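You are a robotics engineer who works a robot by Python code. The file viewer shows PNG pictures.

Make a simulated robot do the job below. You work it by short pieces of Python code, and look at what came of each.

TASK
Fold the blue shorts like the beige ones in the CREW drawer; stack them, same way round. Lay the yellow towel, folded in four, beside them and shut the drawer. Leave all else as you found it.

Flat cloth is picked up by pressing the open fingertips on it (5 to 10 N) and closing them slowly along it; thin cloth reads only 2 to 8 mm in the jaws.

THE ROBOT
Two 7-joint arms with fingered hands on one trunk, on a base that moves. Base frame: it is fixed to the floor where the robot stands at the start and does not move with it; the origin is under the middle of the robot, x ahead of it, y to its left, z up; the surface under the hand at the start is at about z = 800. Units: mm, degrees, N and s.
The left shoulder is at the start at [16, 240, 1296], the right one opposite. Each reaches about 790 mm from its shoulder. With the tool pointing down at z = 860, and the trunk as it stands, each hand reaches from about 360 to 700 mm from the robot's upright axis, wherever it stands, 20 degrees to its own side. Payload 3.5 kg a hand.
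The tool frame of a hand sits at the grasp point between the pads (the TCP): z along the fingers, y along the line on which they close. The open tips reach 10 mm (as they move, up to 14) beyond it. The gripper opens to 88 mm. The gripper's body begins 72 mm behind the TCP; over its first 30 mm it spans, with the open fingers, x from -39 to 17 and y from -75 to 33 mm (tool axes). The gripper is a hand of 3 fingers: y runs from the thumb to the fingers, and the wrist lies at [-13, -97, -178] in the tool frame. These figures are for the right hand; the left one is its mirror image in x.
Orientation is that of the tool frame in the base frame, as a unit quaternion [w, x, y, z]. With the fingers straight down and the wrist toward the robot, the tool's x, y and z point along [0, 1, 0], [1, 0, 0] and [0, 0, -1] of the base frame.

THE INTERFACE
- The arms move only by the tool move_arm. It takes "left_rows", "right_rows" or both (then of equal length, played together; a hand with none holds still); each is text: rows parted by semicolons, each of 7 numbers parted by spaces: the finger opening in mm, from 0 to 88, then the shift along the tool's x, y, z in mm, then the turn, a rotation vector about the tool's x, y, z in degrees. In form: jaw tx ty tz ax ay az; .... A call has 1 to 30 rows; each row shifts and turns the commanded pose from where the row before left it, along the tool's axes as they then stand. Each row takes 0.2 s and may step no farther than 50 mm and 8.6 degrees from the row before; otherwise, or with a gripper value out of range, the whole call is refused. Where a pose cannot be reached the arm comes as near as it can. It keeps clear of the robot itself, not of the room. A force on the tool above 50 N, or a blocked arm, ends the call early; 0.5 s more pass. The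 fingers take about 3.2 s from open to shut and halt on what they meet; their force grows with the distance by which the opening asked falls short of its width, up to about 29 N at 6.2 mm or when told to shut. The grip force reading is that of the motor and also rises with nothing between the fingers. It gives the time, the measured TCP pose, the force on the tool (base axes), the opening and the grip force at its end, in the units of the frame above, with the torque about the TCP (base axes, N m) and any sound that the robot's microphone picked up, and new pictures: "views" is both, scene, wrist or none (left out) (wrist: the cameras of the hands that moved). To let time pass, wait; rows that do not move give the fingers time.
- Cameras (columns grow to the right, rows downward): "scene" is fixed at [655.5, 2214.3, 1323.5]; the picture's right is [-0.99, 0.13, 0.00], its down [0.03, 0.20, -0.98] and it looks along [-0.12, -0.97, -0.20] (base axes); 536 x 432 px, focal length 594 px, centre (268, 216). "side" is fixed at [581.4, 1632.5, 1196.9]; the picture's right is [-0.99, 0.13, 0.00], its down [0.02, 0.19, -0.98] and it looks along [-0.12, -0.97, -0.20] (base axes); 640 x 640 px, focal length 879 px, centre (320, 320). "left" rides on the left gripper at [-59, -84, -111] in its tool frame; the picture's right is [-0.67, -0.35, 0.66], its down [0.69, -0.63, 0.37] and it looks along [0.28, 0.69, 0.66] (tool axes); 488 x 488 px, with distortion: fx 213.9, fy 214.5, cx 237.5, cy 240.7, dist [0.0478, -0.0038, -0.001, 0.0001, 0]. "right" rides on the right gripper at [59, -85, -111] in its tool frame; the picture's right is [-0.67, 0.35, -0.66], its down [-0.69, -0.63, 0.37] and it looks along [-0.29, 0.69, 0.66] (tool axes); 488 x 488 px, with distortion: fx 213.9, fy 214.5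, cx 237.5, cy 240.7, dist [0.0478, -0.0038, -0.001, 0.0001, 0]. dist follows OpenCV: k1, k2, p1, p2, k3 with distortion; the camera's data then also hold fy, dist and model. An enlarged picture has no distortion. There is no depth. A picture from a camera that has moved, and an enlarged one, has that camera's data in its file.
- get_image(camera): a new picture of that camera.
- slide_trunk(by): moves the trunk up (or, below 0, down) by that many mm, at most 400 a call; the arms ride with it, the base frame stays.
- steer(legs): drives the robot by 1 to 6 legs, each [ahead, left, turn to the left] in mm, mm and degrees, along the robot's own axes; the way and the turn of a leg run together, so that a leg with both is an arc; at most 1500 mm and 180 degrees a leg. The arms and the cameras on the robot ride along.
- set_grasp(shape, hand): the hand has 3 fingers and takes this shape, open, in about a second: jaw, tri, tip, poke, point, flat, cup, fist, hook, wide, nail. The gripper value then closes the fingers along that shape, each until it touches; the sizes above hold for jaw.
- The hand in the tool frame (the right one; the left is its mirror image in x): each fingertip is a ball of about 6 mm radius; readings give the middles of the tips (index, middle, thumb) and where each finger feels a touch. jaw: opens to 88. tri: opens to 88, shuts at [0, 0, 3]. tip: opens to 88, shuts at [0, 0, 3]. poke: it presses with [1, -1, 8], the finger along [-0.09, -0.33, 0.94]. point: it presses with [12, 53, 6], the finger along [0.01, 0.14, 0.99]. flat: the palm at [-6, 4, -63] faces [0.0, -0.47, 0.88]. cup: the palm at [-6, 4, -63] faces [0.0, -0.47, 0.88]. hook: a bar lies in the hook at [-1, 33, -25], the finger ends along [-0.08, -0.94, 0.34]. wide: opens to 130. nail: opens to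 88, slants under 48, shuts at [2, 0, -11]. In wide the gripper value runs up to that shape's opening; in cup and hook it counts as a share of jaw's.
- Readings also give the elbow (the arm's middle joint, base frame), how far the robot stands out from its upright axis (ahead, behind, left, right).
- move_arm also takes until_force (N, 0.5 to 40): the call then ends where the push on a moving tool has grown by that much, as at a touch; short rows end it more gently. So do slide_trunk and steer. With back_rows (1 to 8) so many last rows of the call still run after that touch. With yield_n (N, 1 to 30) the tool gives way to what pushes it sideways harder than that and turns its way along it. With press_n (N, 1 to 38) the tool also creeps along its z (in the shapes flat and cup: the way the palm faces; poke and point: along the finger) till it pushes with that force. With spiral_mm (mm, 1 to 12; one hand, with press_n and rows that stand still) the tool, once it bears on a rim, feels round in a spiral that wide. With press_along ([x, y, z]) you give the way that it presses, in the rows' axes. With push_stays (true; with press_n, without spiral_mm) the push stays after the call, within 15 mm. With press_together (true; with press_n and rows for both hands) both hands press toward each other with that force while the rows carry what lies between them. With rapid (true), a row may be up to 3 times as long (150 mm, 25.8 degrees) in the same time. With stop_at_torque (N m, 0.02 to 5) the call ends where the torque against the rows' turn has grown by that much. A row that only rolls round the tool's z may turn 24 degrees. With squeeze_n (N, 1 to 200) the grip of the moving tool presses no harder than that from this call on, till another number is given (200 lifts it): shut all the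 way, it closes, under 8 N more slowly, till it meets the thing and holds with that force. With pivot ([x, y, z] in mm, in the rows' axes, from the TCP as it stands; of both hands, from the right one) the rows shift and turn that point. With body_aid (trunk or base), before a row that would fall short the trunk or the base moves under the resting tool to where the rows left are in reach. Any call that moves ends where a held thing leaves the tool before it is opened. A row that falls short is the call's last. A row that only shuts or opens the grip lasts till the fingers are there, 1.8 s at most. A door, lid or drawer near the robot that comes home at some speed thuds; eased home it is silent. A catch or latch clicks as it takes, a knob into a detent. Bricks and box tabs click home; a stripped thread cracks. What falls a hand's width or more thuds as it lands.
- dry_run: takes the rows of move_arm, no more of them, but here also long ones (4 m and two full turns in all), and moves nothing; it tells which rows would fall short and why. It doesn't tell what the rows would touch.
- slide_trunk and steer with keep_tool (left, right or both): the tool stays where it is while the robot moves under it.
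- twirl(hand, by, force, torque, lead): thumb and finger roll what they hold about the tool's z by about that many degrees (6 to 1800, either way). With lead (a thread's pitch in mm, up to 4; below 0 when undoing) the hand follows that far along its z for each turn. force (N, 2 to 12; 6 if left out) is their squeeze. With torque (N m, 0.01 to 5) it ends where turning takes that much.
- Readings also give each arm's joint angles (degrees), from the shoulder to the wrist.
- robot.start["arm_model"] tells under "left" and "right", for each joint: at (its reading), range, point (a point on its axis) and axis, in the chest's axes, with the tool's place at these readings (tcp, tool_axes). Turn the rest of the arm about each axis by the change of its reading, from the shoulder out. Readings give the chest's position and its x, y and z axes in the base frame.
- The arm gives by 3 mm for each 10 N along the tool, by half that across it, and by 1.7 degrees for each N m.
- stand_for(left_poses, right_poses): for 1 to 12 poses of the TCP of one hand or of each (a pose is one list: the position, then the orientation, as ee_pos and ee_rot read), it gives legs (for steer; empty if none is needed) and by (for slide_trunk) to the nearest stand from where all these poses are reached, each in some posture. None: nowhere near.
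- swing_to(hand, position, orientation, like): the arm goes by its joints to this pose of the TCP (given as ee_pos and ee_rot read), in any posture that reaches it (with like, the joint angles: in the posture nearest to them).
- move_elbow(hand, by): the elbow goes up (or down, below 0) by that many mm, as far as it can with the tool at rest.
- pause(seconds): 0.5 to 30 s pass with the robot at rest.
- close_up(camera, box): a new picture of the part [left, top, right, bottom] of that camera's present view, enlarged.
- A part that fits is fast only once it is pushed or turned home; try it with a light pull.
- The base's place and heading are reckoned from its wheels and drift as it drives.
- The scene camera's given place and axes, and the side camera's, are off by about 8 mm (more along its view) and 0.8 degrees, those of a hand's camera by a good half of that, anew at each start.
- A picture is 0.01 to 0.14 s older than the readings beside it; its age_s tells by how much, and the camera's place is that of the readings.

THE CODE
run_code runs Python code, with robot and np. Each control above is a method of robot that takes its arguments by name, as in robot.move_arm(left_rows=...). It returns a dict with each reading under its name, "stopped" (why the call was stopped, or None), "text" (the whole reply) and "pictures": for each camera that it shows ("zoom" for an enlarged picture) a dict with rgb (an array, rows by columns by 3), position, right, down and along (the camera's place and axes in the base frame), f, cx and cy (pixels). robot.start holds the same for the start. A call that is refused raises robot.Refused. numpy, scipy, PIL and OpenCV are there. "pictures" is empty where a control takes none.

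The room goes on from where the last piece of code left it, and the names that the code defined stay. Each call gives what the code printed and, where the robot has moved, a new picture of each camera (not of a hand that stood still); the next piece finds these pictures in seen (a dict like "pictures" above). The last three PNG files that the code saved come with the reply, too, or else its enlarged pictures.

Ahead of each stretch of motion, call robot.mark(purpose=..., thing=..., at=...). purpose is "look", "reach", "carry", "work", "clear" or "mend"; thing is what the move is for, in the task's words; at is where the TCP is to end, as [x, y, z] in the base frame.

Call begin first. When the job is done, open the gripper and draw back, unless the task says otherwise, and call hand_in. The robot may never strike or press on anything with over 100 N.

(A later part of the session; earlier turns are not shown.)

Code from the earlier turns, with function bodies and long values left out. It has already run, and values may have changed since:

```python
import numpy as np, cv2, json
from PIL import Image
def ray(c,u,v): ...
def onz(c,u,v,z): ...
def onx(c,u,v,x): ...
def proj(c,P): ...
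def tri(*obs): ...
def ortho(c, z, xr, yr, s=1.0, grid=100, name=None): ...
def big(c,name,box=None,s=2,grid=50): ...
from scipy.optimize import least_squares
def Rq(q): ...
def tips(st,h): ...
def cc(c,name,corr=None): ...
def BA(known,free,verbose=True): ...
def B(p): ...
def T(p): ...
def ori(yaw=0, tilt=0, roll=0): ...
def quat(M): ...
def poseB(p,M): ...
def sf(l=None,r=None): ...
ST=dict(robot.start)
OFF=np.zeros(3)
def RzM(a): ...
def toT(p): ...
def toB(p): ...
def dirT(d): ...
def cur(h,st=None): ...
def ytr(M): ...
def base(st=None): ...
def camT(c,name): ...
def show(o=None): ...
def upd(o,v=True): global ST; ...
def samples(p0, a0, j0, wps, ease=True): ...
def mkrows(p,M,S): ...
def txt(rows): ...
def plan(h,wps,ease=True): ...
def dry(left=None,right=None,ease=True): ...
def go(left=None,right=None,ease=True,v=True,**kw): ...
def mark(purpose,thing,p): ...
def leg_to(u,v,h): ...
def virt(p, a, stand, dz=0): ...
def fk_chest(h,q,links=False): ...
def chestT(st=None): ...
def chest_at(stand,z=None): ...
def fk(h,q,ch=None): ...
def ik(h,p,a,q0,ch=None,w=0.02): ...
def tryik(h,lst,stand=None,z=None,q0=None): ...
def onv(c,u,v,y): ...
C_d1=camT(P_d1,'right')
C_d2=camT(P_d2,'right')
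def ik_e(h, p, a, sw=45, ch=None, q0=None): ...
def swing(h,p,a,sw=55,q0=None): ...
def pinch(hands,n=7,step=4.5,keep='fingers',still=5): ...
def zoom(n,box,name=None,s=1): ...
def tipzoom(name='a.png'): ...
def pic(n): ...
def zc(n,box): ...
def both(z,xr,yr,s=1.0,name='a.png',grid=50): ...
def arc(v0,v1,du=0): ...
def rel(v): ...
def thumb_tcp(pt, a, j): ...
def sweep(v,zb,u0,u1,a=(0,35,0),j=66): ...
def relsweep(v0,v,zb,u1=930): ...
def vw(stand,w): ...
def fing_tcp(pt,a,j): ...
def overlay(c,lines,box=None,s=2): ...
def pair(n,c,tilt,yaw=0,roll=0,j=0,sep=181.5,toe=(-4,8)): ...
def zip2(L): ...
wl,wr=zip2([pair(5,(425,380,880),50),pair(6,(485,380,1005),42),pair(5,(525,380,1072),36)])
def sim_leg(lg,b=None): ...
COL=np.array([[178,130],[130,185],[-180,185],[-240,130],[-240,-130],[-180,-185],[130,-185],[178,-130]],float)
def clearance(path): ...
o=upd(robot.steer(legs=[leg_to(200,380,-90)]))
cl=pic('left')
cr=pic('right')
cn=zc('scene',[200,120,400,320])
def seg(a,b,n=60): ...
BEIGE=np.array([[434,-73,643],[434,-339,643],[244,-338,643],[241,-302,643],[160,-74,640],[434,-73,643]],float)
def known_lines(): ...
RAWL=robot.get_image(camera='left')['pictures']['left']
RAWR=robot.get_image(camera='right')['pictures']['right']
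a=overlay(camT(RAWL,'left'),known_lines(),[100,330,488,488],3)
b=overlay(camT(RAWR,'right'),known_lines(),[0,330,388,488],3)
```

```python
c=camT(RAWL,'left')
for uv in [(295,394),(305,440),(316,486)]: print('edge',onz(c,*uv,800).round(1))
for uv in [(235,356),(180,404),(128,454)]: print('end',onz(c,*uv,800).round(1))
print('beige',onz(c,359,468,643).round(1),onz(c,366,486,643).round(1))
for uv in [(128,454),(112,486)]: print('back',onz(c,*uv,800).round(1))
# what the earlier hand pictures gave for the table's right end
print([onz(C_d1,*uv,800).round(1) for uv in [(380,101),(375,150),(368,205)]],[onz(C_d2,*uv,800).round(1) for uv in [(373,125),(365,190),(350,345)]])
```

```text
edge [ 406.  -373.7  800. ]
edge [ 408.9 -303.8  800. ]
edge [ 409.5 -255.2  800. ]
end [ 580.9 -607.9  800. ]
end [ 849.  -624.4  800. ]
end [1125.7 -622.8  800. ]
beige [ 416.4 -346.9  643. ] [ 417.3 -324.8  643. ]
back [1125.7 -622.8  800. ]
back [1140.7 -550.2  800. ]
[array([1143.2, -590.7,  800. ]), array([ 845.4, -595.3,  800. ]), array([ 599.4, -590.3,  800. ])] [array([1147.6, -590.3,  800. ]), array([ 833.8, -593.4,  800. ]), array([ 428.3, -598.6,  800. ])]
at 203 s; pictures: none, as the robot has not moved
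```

```python
def fit_off(obs,sig_t=6,sig_r=1.5):
    # obs: (seen u,v), true u or None, true v or None, sigma
    global OFF
    b=base()[:2]
    def mp(x,p): return RzM(x[2])[:2,:2]@(np.array(p)-b)+b+x[:2]
    def res(x):
        r=[x[0]/sig_t,x[1]/sig_t,x[2]/sig_r]
        for p,tu,tv,s in obs:
            q=mp(x,p[:2])
            if tu is not None:r.append((q[0]-tu)/s)
            if tv is not None:r.append((q[1]-tv)/s)
        return r
    s=least_squares(res,np.zeros(3));x=s.x;print('corr',x.round(2),'res',np.round(res(x),1))
    t=mp(x,OFF[:2]);OFF=np.array([t[0],t[1],OFF[2]+x[2]]);print('OFF',OFF.round(2),'base',base().round(1))
fit_off([((406,-374),428,None,3),((409,-304),428,None,3),((409.5,-255),428,None,3),((416.4,-346.9),434,-339,2.5),((581,-608),None,-593,6),((849,-624),None,-593,10),((1126,-623),1145,-591,14)])
show()
Y=-90
L=[pair(8,(272,-345,945),36,Y,0,sep=185),pair(4,(272,-345,886),36,Y,3,sep=185),pair(4,(272,-290,868),32,Y,6,sep=185),pair(5,(272,-195,812),24,Y,10,sep=185),pair(5,(272,-125,738),15,Y,13,sep=185),pair(4,(272,-97,690),10,Y,14,sep=185)]
wl,wr=zip2(L)
o=dry(left=wl,right=wr)
ql=tryik('left',[(p,a) for n,p,a,j in wl],q0=ST['left_joint angles']);qr=tryik('right',[(p,a) for n,p,a,j in wr],q0=ST['right_joint angles'])
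# hand outline points at the last pose
def hand_pts(h,p,a):
    s=1 if h=='right' else -1
    P=np.array([[-39*s,-75,-72],[17*s,-75,-72],[-39*s,33,-72],[-39*s,-75,-102],[-39*s,33,-102],[-58*s,-70,-135],[-58*s,-97,-178],[59*s,-85,-111],[80*s,-85,-111]],float)
    return (P@ori(*a).T+p).round()
print(hand_pts('left',wl[-1][1],wl[-1][2]));print(hand_pts('right',wr[-1][1],wr[-1][2]))
```

```text
corr [-0.63  1.91  1.63] res [-0.1  0.3  1.1 -0.5 -0.2 -0.5  0.9  0.3 -0.3 -1.   0.6 -0.2]
OFF [10.06 -3.39  1.63] base [191.2 375.3 -90.8]
t 201.2 stopped None base [191.2 375.3 -90.8] chest [ 193.  365. 1156.] pitch 7.7 trunk [-233.0, 221.0]
  left [ 263.3 -181.6 1071.7] [-94.7  36.2  -0.1] w 3.6 gf 29.5 F [-0.  -0.4  0.4] elb [ 577.   40. 1161.] q [84, 53, -69, 124, 47, -101, 120]
  right [  81.5 -177.1 1071.9] [-82.8  36.3   0. ] w 0.7 gf 28.7 F [ 1.7 -2.1 -2.3] elb [-149.  101.  972.] q [48, 29, -24, 125, 36, -101, 72]
  > cut short: leg 1
left 30 max step 38.0 2.0
right 30 max step 38.3 2.0
every row is in reach
left fingertips at the last pose, as now bent (base frame): [[270.0, -248.0, 687.0], [281.0, -250.0, 691.0], [274.0, -233.0, 686.0]]
right fingertips at the last pose, as now bent (base frame): [[108.0, -182.0, 692.0], [104.0, -158.0, 687.0], [120.0, -171.0, 695.0]]
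left [364.0, -345.0, 945.0] (-94, 36, 0) err 0 0 q [77, 50, -80, 81, 15, -50, 109] elb [576.0, 39.0, 1117.0] wr [390.0, -163.0, 1032.0]
left [364.0, -345.0, 886.0] (-94, 36, 3) err 0 0 q [72, 44, -81, 74, 7, -51, 114] elb [557.0, 38.0, 1080.0] wr [381.0, -162.0, 973.0]
left [364.0, -290.0, 868.0] (-94, 32, 6) err 0 0 q [69, 48, -81, 88, 14, -64, 113] elb [580.0, 51.0, 1076.0] wr [371.0, -113.0, 968.0]
left [364.0, -195.0, 812.0] (-94, 24, 10) err 0 0 q [61, 50, -82, 103, 20, -81, 116] elb [598.0, 75.0, 1049.0] wr [357.0, -33.0, 935.0]
left [364.0, -125.0, 738.0] (-94, 15, 13) err 0 0 q [54, 46, -85, 104, 23, -88, 117] elb [592.0, 92.0, 1012.0] wr [347.0, 16.0, 883.0]
left [364.0, -97.0, 690.0] (-94, 10, 14) err 0 0 q [51, 43, -88, 99, 23, -86, 117] elb [581.0, 100.0, 991.0] wr [343.0, 31.0, 846.0]
right [180.0, -345.0, 945.0] (-82, 36, 0) err 0 0 q [64, 15, -42, 65, 6, -53, 73] elb [-49.0, 48.0, 1010.0] wr [142.0, -166.0, 1032.0]
right [180.0, -345.0, 886.0] (-82, 36, 3) err 0 0 q [61, 13, -44, 57, -4, -41, 78] elb [-43.0, 59.0, 993.0] wr [132.0, -167.0, 972.0]
right [180.0, -290.0, 868.0] (-82, 32, 6) err 0 0 q [53, 17, -44, 74, 4, -50, 76] elb [-76.0, 85.0, 962.0] wr [124.0, -121.0, 966.0]
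right [180.0, -195.0, 812.0] (-82, 24, 10) err 0 0 q [40, 20, -46, 91, 9, -59, 77] elb [-108.0, 138.0, 919.0] wr [115.0, -44.0, 931.0]
right [180.0, -125.0, 738.0] (-82, 15, 13) err 0 0 q [31, 21, -50, 93, 10, -58, 79] elb [-118.0, 180.0, 895.0] wr [109.0, 4.0, 878.0]
right [180.0, -97.0, 690.0] (-82, 10, 14) err 0 0 q [29, 20, -52, 89, 10, -54, 79] elb [-115.0, 194.0, 888.0] wr [107.0, 19.0, 840.0]
[[ 391.  -11.  755.]
 [ 337.  -10.  742.]
 [ 384. -117.  774.]
 [ 384.   -5.  784.]
 [ 377. -112.  802.]
 [ 395.   -5.  821.]
 [ 387.   30.  857.]
 [ 288.    9.  767.]
 [ 267.    9.  762.]]
[[ 113.  -21.  736.]
 [ 167.  -11.  750.]
 [ 128. -126.  755.]
 [ 105.  -17.  765.]
 [ 120. -122.  784.]
 [  79.  -21.  793.]
 [  64.   11.  829.]
 [ 195.   11.  795.]
 [ 215.   15.  800.]]
at 203 s; pictures: scene, side
```

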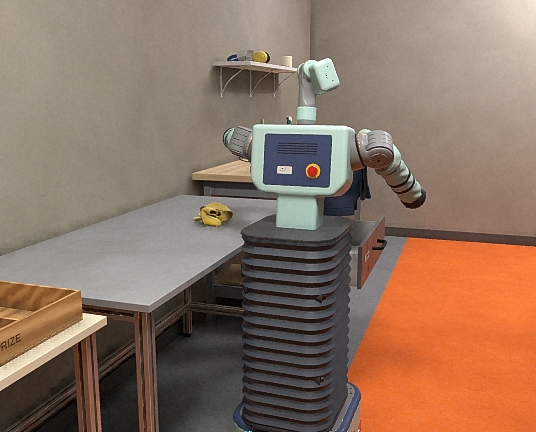

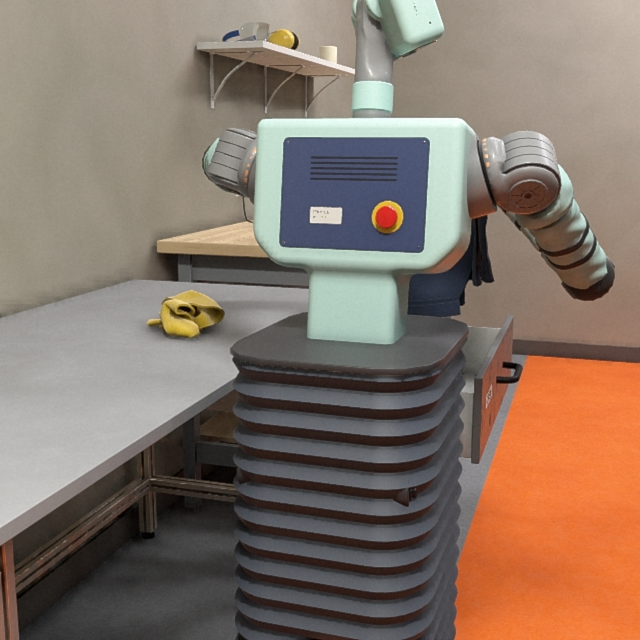

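```python
wl,wr=zip2([pair(5,(255,-275,1045),34,-89.5,0,sep=183),pair(7,(270,-345,915),28,Y,0,sep=185)])
o=dry(left=wl,right=wr)
if 'every row is in reach' in o['text']:
    go(left=wl,right=wr)
    cl=pic('left');cr=pic('right')
    Image.fromarray(np.hstack([overlay(cl,known_lines(),[100,200,488,488],1.5),overlay(cr,known_lines(),[0,200,388,488],1.5)])).save('a.png')
```

```text
left 12 max step 31.9 1.1
right 12 max step 33.0 1.1
every row is in reach
left fingertips at the last pose, as now bent (base frame): [[157.0, -469.0, 916.0], [170.0, -472.0, 917.0], [162.0, -455.0, 912.0]]
right fingertips at the last pose, as now bent (base frame): [[-4.0, -402.0, 923.0], [-8.0, -379.0, 914.0], [9.0, -392.0, 920.0]]
t 205.5 stopped None base [191.2 375.4 -90.8] chest [ 195.  363. 1156.] pitch 7.8 trunk [-233.0, 221.0]
  left [ 363.8 -345.3  914.1] [-94.1  28.    0. ] w 3.6 gf 29.4 F [-2.3 -1.   0.6] elb [ 565.   41. 1106.] q [75, 48, -76, 76, 26, -47, 96]
  right [ 179.3 -346.1  914.6] [-81.6  28.1  -0.3] w 0.7 gf 29.1 F [ 1.9  0.2 -1.6] elb [ -39.   47. 1018.] q [66, 13, -42, 59, 15, -54, 67]
  > left joints allow a turn about the tool's z of: [90.0, -100.0]
  > right joints allow a turn about the tool's z of: [50.0, -30.0]
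at 206 s; pictures: scene, right, left, side, a.png
```

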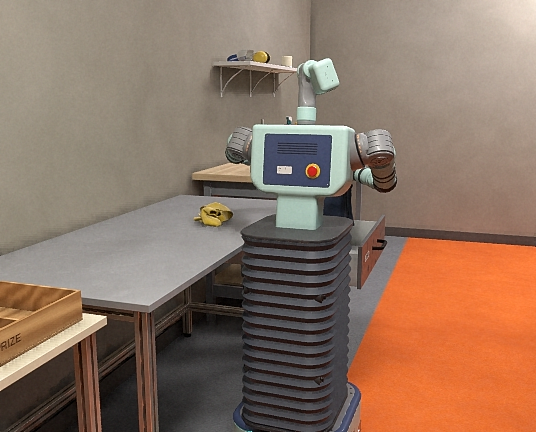

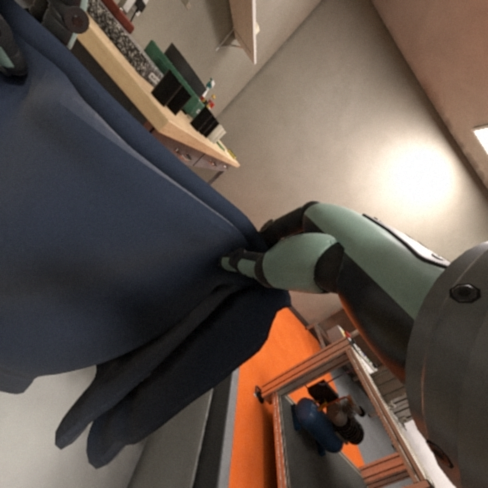

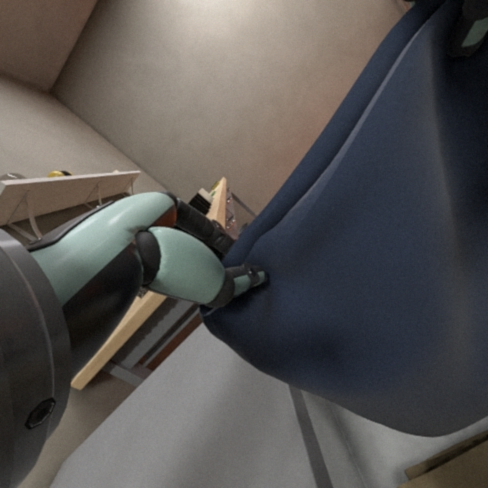

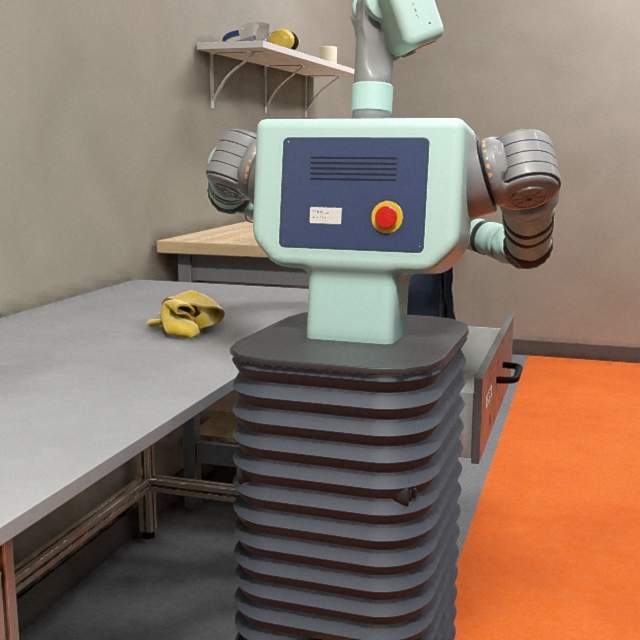

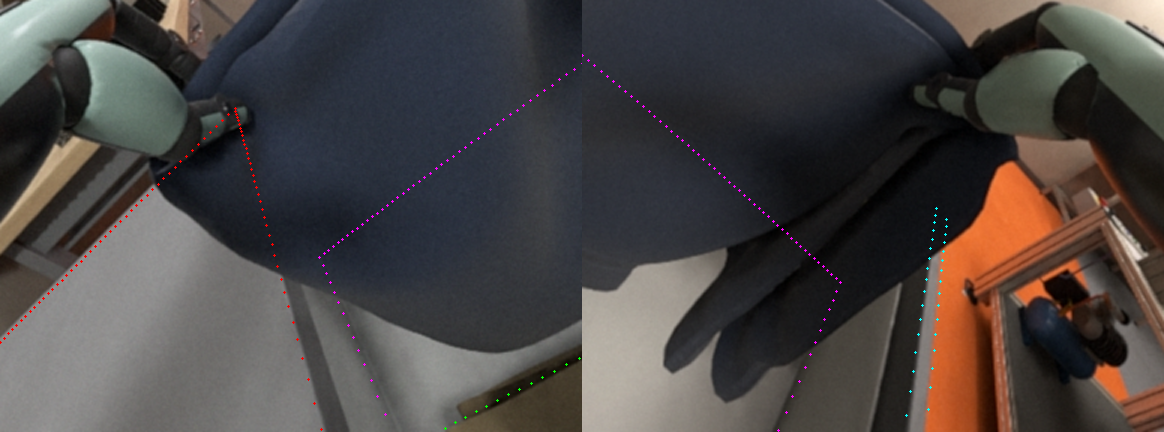

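```python
print([onz(cl,*uv,662).round() for uv in [(430,436),(380,424),(487,415)]],[onz(cr,*uv,662).round() for uv in [(22,392)]],[onz(cr,*uv,725).round() for uv in [(62,445),(97,465)]])
wl,wr=zip2([pair(3,(273,-335,888),28,Y,1,sep=185),pair(4,(274,-285,862),26,Y,3,sep=185),pair(6,(274,-200,805),20,Y,6,sep=185)])
o=dry(left=wl,right=wr)
if 'every row is in reach' in o['text']:
    go(left=wl,right=wr)
    cl=pic('left');cr=pic('right')
    Image.fromarray(np.hstack([overlay(cl,known_lines(),[100,200,488,488],1.5),overlay(cr,known_lines(),[0,200,388,488],1.5)])).save('a.png')
```

```text
[array([ 374., -348.,  662.]), array([ 411., -373.,  662.]), array([ 323., -342.,  662.])] [array([ 220., -362.,  662.])] [array([ 168., -322.,  725.]), array([ 135., -325.,  725.])]
left 13 max step 21.0 1.4
right 13 max step 21.0 1.4
every row is in reach
left fingertips at the last pose, as now bent (base frame): [[224.0, -340.0, 805.0], [236.0, -343.0, 807.0], [228.0, -326.0, 802.0]]
right fingertips at the last pose, as now bent (base frame): [[64.0, -273.0, 811.0], [60.0, -250.0, 804.0], [76.0, -263.0, 811.0]]
t 210.5 stopped None base [191.2 375.4 -90.8] chest [ 195.  365. 1156.] pitch 7.7 trunk [-233.0, 221.0]
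  left [ 366.3 -199.1  805.3] [-94.2  20.2   5.9] w 3.6 gf 28.7 F [-2.  -0.4 -0.2] elb [ 605.   87. 1046.] q [58, 51, -77, 102, 22, -73, 109]
  right [ 182.4 -199.5  805.5] [-82.6  19.9   6.1] w 1.0 gf 28.5 F [ 1.5 -0.7 -1.9] elb [-88. 133. 921.] q [42, 16, -44, 88, 13, -66, 75]
  > left joints allow a turn about the tool's z of: [330.0, -110.0]
  > right joints allow a turn about the tool's z of: [50.0, -60.0]
at 211 s; pictures: scene, right, left, side, a.png
```

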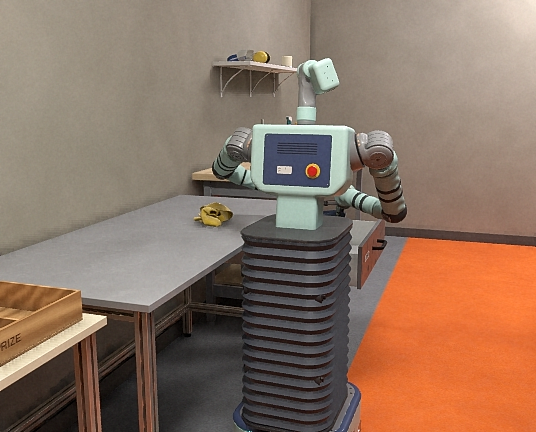

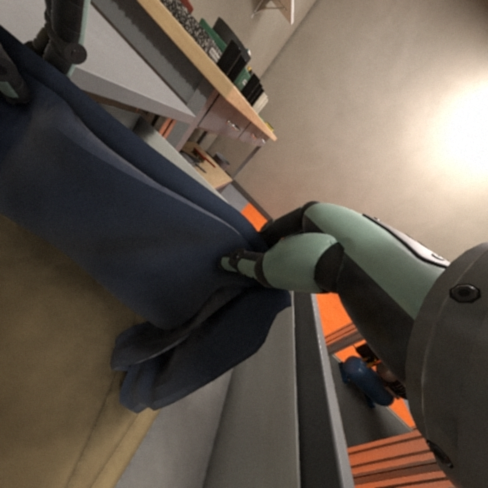

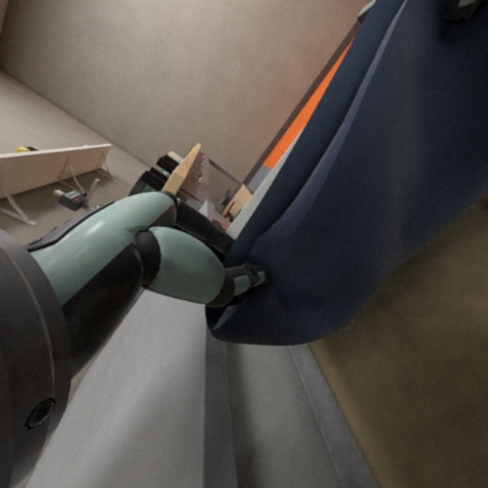

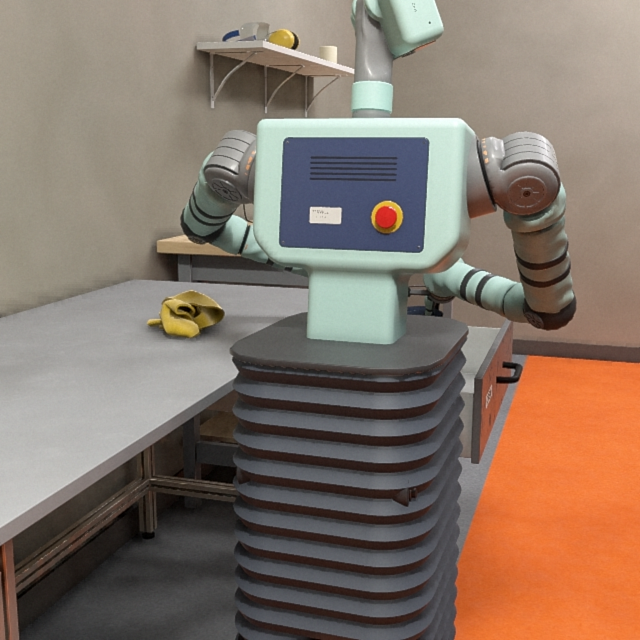

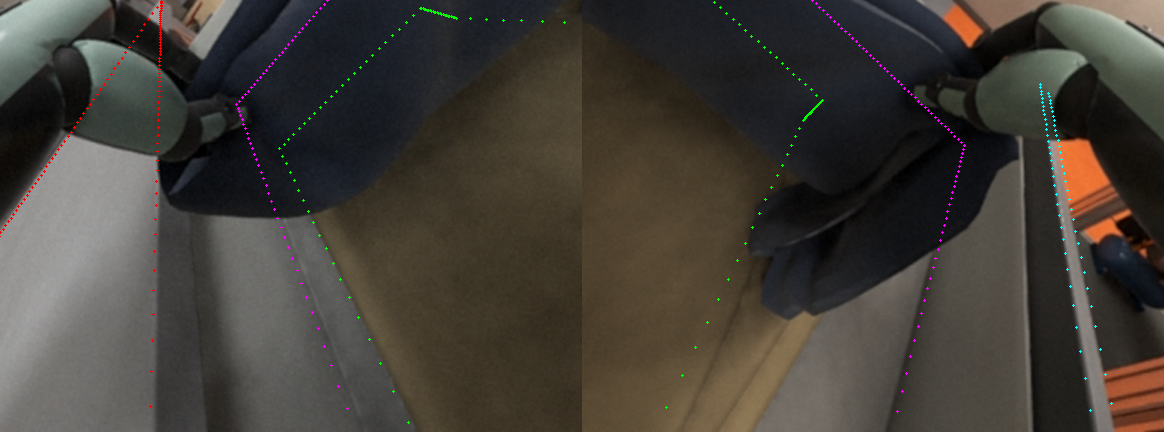

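```python
z=zc('right',[70,260,270,460]);im=big(z,None,s=2,grid=0)
im=np.clip((im/255.)**0.6*255,0,255).astype(np.uint8);Image.fromarray(im).save('a.png')
im=ortho(cr,645,(60,460),(-400,-40),2.4,50);im=np.clip((im/255.)**0.6*255,0,255).astype(np.uint8);Image.fromarray(im).save('b.png')
```

```text
at 211 s; pictures: a.png, b.png
```

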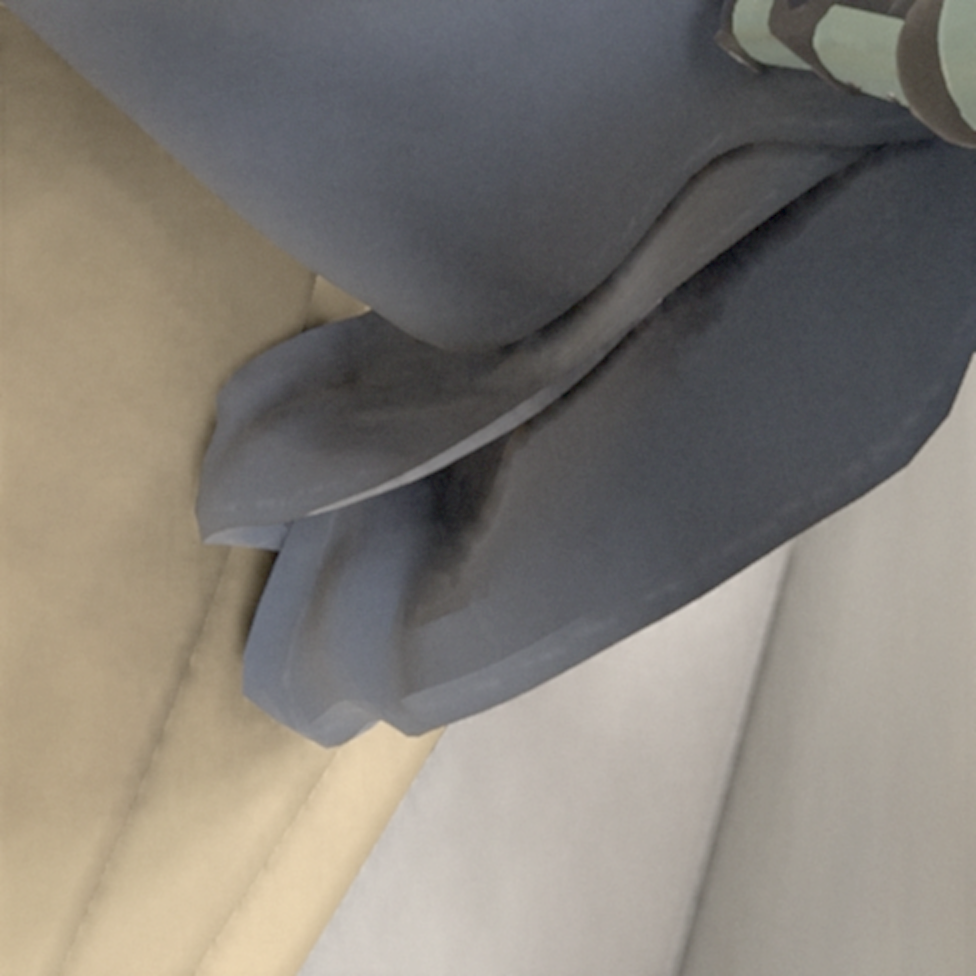

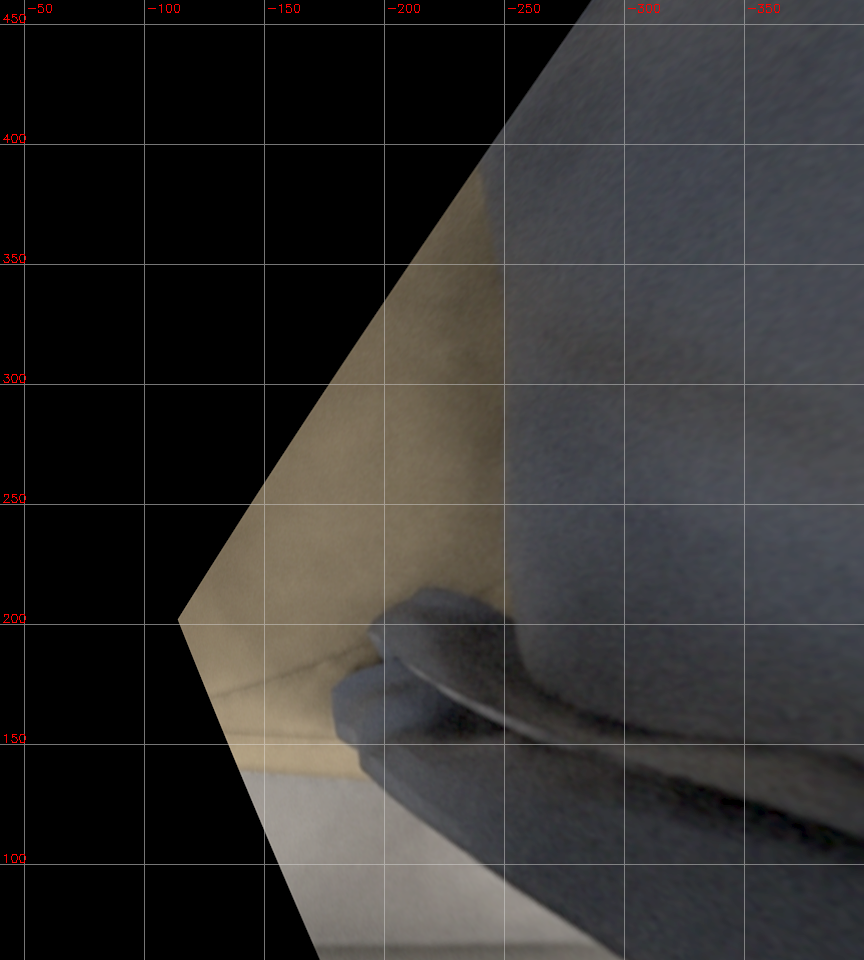

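```python
mark('mend','blue shorts',(180,-372,912))
wl,wr=zip2([pair(5,(272,-280,872),26,Y,3,sep=186,toe=(-4,14)),pair(6,(272,-372,914),30,Y,0,sep=188,toe=(-4,26))])
o=dry(left=wl,right=wr)
def gam(im,g=0.6): return np.clip((im/255.)**g*255,0,255).astype(np.uint8)
if 'every row is in reach' in o['text']:
    go(left=wl,right=wr)
    cl=pic('left');cr=pic('right')
    Image.fromarray(gam(np.hstack([overlay(cl,known_lines(),[100,200,488,488],1.5),overlay(cr,known_lines(),[0,200,388,488],1.5)]))).save('a.png')
```

```text
left 11 max step 24.8 1.5
right 11 max step 24.7 2.4
every row is in reach
left fingertips at the last pose, as now bent (base frame): [[148.0, -496.0, 916.0], [160.0, -498.0, 916.0], [151.0, -481.0, 910.0]]
right fingertips at the last pose, as now bent (base frame): [[-9.0, -425.0, 923.0], [-20.0, -404.0, 913.0], [0.0, -412.0, 920.0]]
t 213.8 stopped None base [191.2 375.4 -90.8] chest [ 194.  363. 1157.] pitch 7.7 trunk [-233.0, 221.0]
  left [ 366.3 -373.2  914. ] [-94.   29.8   0.3] w 3.3 gf 28.7 F [-1.9 -0.6 -0.3] elb [ 545.   33. 1099.] q [76, 43, -76, 67, 24, -41, 93]
  right [ 178.  -373.9  913.3] [-63.8  29.9   0.3] w 1.0 gf 28.4 F [ 2.2  0.3 -1.7] elb [ -52.   26. 1065.] q [76, 19, -58, 44, 46, -22, 34]
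  > left joints allow a turn about the tool's z of: [70.0, -80.0]
  > right joints allow a turn about the tool's z of: [60.0, 0.0]
at 214 s; pictures: scene, right, left, side, a.png
```

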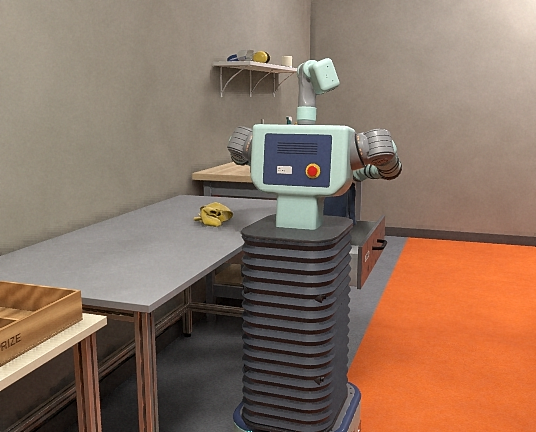

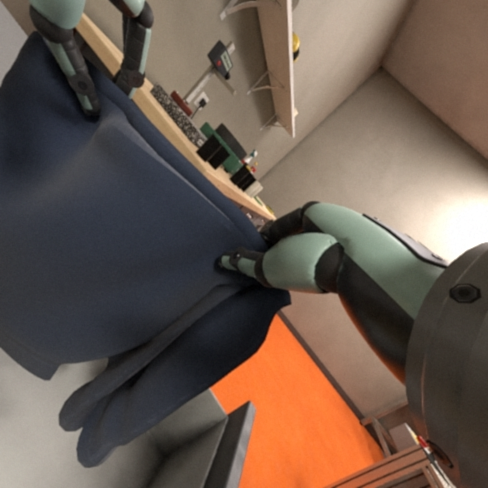

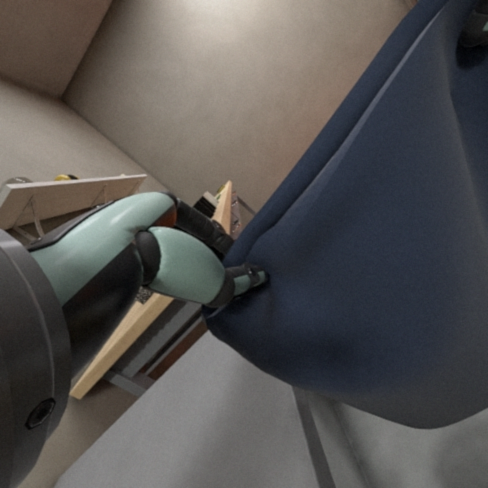

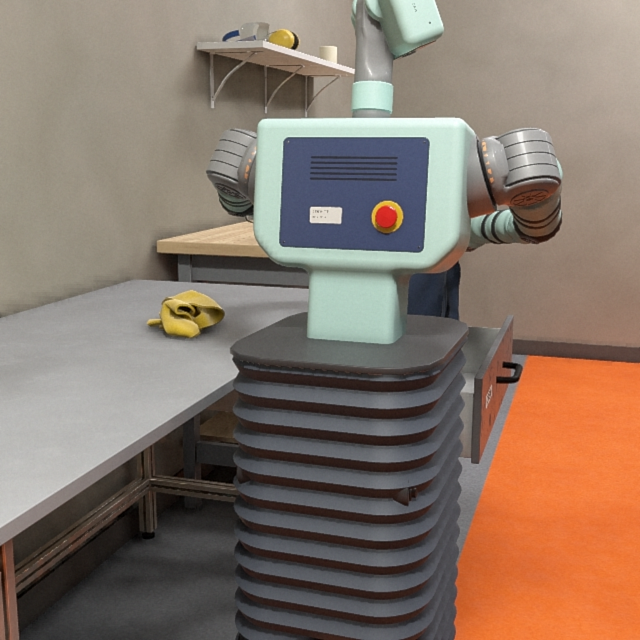

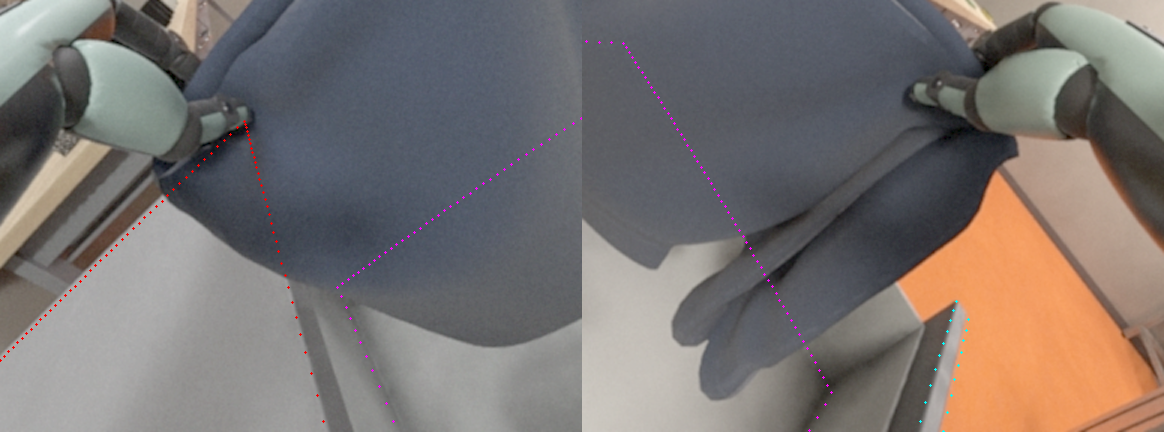

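```python
print([onz(cr,*uv,725).round() for uv in [(68,428),(90,464)]],onz(cr,50,378,662).round(),onz(cl,400,418,662).round())
mark('carry','blue shorts',(183,-95,690))
wl,wr=zip2([pair(4,(272,-362,872),29,Y,1,sep=188,toe=(-4,26)),pair(5,(272,-305,812),25,Y,3,sep=188,toe=(-4,24)),pair(6,(275,-195,782),20,Y,6,sep=187,toe=(-4,18))])
o=dry(left=wl,right=wr)
if 'every row is in reach' in o['text']:
    go(left=wl,right=wr)
    cl=pic('left');cr=pic('right')
    Image.fromarray(gam(np.hstack([overlay(cl,known_lines(),[100,200,488,488],1.5),overlay(cr,known_lines(),[0,200,388,488],1.5)]))).save('a.png')
    z=zc('right',[70,230,290,450]);Image.fromarray(gam(big(z,None,s=2,grid=0))).save('b.png')
```

```text
[array([ 172., -366.,  725.]), array([ 139., -368.,  725.])] [ 226. -407.  662.] [ 392. -405.  662.]
left 15 max step 23.6 1.2
right 15 max step 23.6 1.6
every row is in reach
left fingertips at the last pose, as now bent (base frame): [[228.0, -337.0, 781.0], [240.0, -339.0, 783.0], [231.0, -322.0, 778.0]]
right fingertips at the last pose, as now bent (base frame): [[70.0, -267.0, 788.0], [62.0, -245.0, 780.0], [81.0, -256.0, 788.0]]
t 217.9 stopped None base [191.2 375.4 -90.8] chest [ 194.  365. 1157.] pitch 7.7 trunk [-233.0, 221.0]
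  left [ 367.7 -194.6  782.2] [-94.1  20.4   5.7] w 3.3 gf 29.5 F [-1.3 -0.6  0.6] elb [ 602.   95. 1027.] q [55, 49, -75, 99, 17, -71, 108]
  right [ 181.9 -193.6  781.3] [-71.9  20.5   5.8] w 1.0 gf 29.2 F [ 1.1 -1.4  0.1] elb [-102.  143.  916.] q [39, 18, -44, 85, 16, -52, 59]
  > left joints allow a turn about the tool's z of: [330.0, -110.0]
  > right joints allow a turn about the tool's z of: [50.0, -40.0]
at 218 s; pictures: scene, right, left, side, a.png, b.png
```

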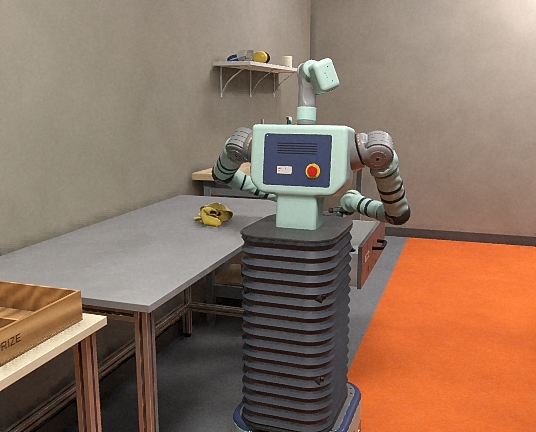

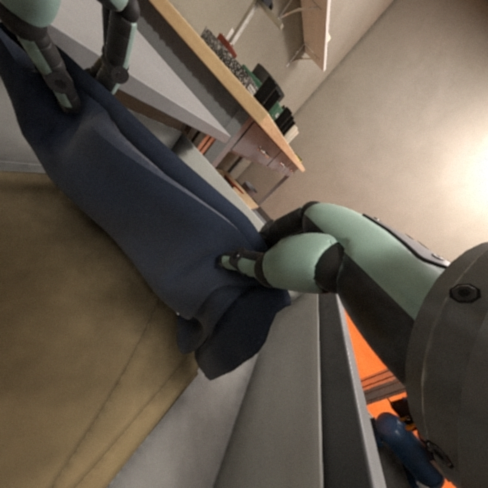

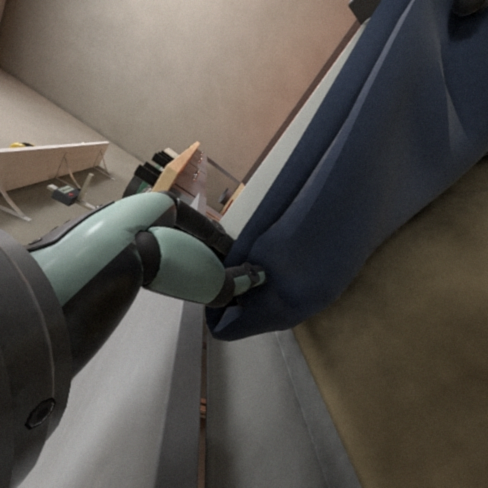

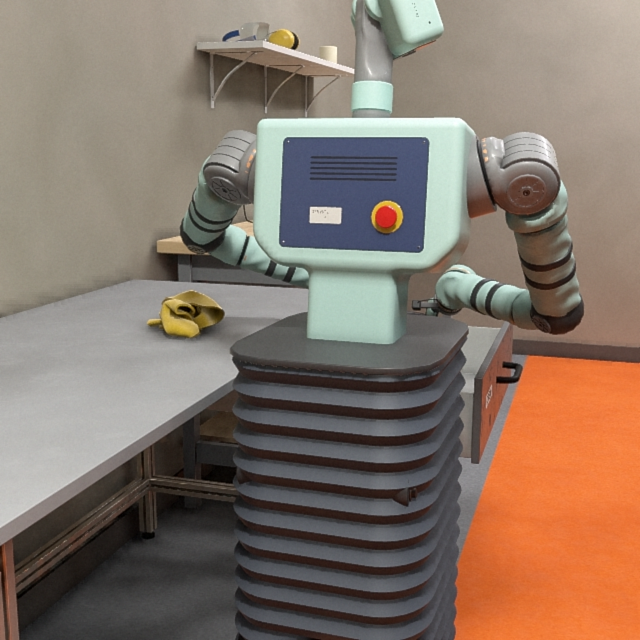

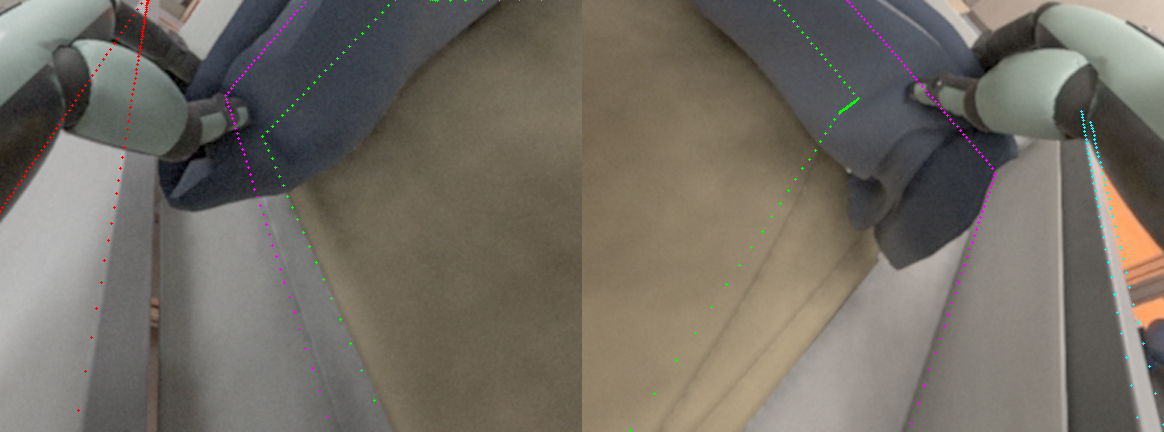

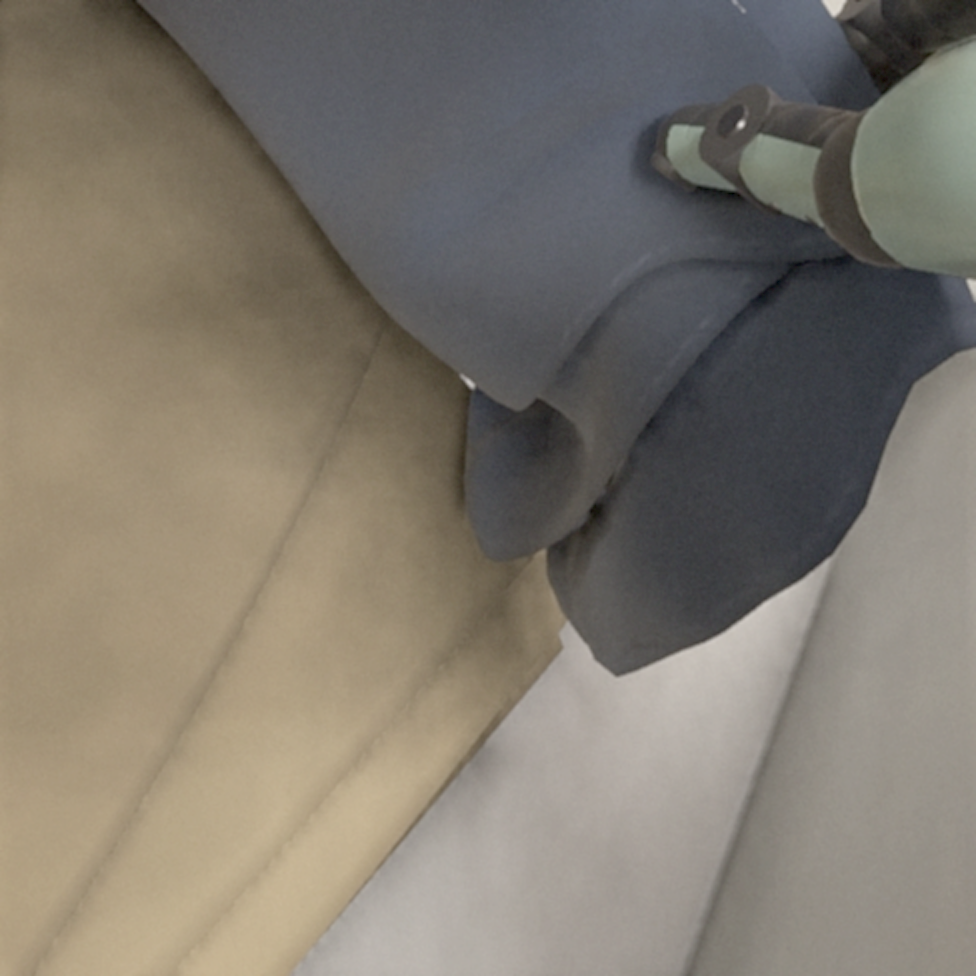

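```python
wl,wr=zip2([pair(5,(277,-122,725),16,Y,9,sep=186,toe=(-3,13)),pair(5,(278,-95,680),14,Y,10,sep=186,toe=(-2,10))])
o=dry(left=wl,right=wr)
if 'every row is in reach' in o['text']:
    go(left=wl,right=wr)
    mark('clear','blue shorts',(185,-90,860))
    wl,wr=zip2([pair(7,(278,-76,682),10,Y,10,j=44,sep=186,toe=(-2,10)),pair(4,(272,-76,760),2,Y,8,j=50,sep=190,toe=(-2,10)),pair(6,(262,-110,880),-12,Y,0,j=56,sep=230,toe=(-2,6))])
    o=dry(left=wl,right=wr)
    if 'every row is in reach' in o['text']:
        go(left=wl,right=wr)
        cl=pic('left');cr=pic('right')
        a=ortho(cl,660,(20,500),(-520,120),1.1,50);b=ortho(cr,660,(20,500),(-520,120),1.1,50)
        Image.fromarray(gam(np.vstack([a,b]),0.75)).save('a.png')
```

```text
left 10 max step 22.6 1.4
right 10 max step 22.3 1.7
every row is in reach
left fingertips at the last pose, as now bent (base frame): [[275.0, -249.0, 678.0], [287.0, -251.0, 682.0], [279.0, -234.0, 676.0]]
right fingertips at the last pose, as now bent (base frame): [[114.0, -179.0, 685.0], [109.0, -156.0, 679.0], [126.0, -171.0, 687.0]]
t 220.3 stopped None base [191.2 375.4 -90.8] chest [ 194.  366. 1157.] pitch 7.6 trunk [-233.0, 221.0]
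  left [370.  -93.8 680.5] [-92.   14.   10.1] w 3.3 gf 28.6 F [-3.1 -1.3  1.3] elb [591. 136. 968.] q [42, 43, -80, 99, 12, -82, 116]
  right [185.1 -93.9 680.6] [-80.1  13.6  10.2] w 1.0 gf 29.2 F [ 2.8 -0.9  0.9] elb [-87. 229. 869.] q [22, 13, -46, 86, 0, -51, 69]
  > left joints allow a turn about the tool's z of: [330.0, -100.0]
  > right joints allow a turn about the tool's z of: [30.0, -330.0]
left 17 max step 25.6 3.3
right 17 max step 26.3 3.4
every row is in reach
left fingertips at the last pose, as now bent (base frame): [[274.0, -265.0, 874.0], [286.0, -269.0, 877.0], [278.0, -251.0, 879.0]]
right fingertips at the last pose, as now bent (base frame): [[72.0, -176.0, 874.0], [69.0, -152.0, 880.0], [85.0, -170.0, 880.0]]
t 224.8 stopped None base [191.2 375.4 -90.8] chest [ 195.  365. 1156.] pitch 7.7 trunk [-233.0, 221.0]
  left [ 377.2 -112.1  879.8] [-91.8 -12.1  -0. ] w 55.8 gf 0.1 F [-0.5 -0.  -0.1] elb [ 637.   94. 1102.] q [64, 62, -62, 114, 81, -90, 94]
  right [ 147.1 -110.5  880.4] [-84.  -11.8  -0.3] w 53.8 gf 0.0 F [1.3 0.4 0.4] elb [-70. 107. 940.] q [47, 13, -31, 102, 68, -133, 90]
  > left joints allow a turn about the tool's z of: [130.0, -60.0]
  > right joints allow a turn about the tool's z of: [30.0, -150.0]
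at 225 s; pictures: scene, right, left, side, a.png
```

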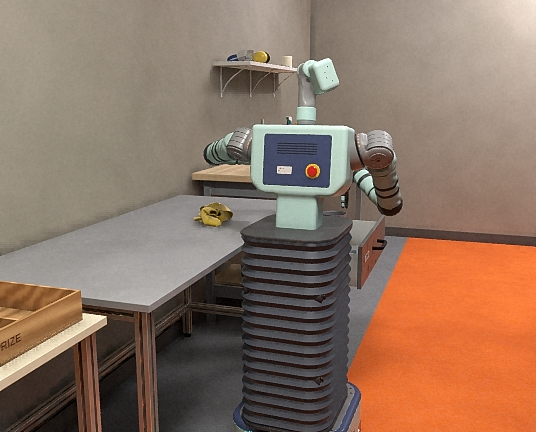

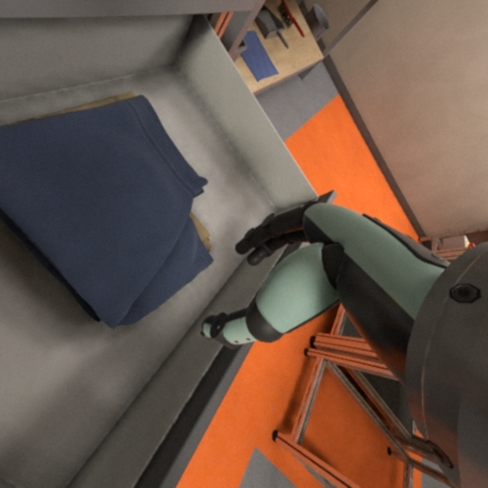

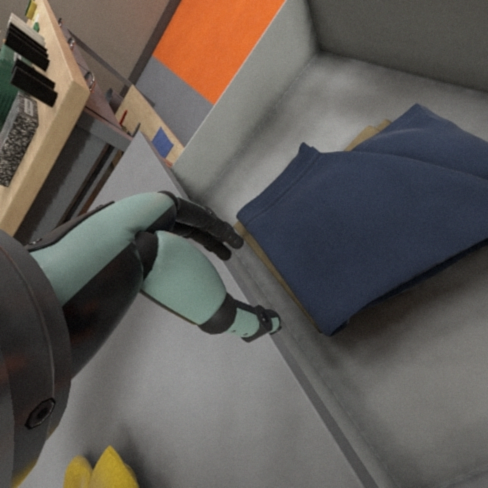

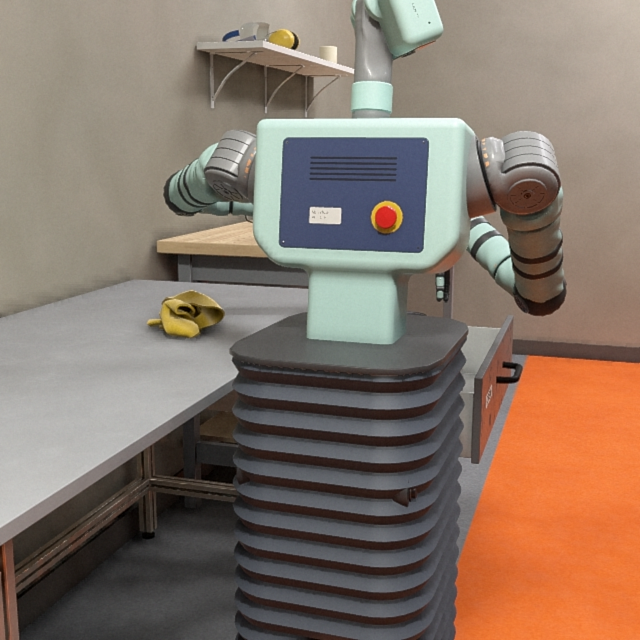

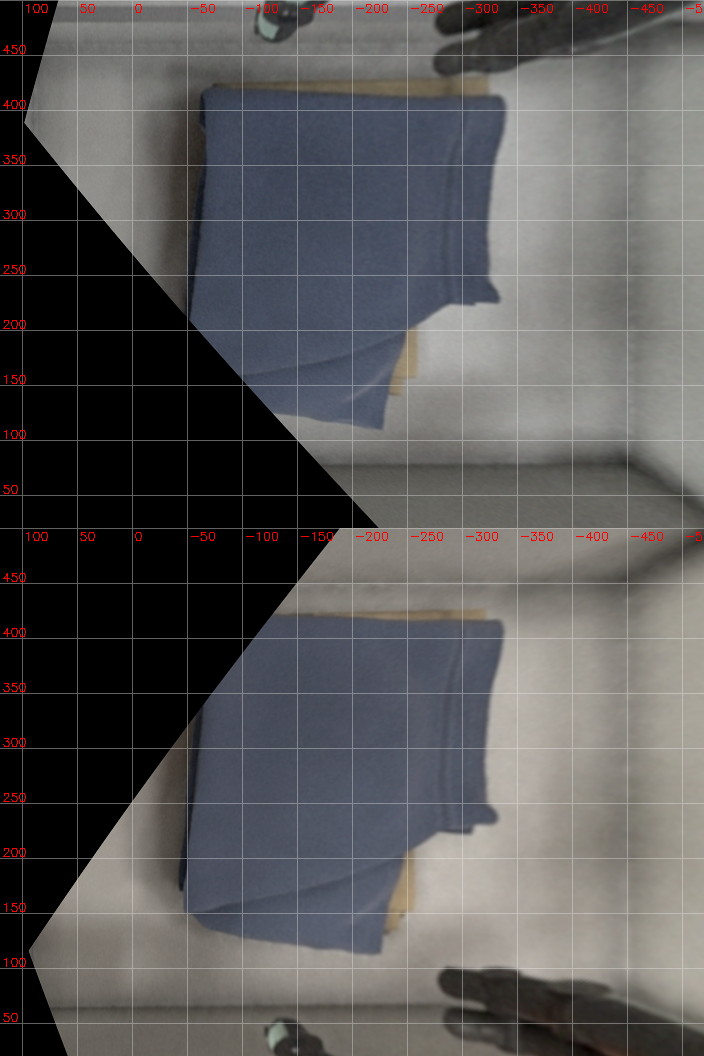

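```python
z=zc('right',[0,80,260,340]);Image.fromarray(gam(big(z,None,s=2,grid=0),0.65)).save('a.png')
TS=zc('side',[130,260,240,370]);big(TS,'b.png',s=1.5,grid=50)
TN=zc('scene',[170,180,260,253]);big(TN,'c.png',s=2,grid=50)
```

```text
at 225 s; pictures: a.png, b.png, c.png
```

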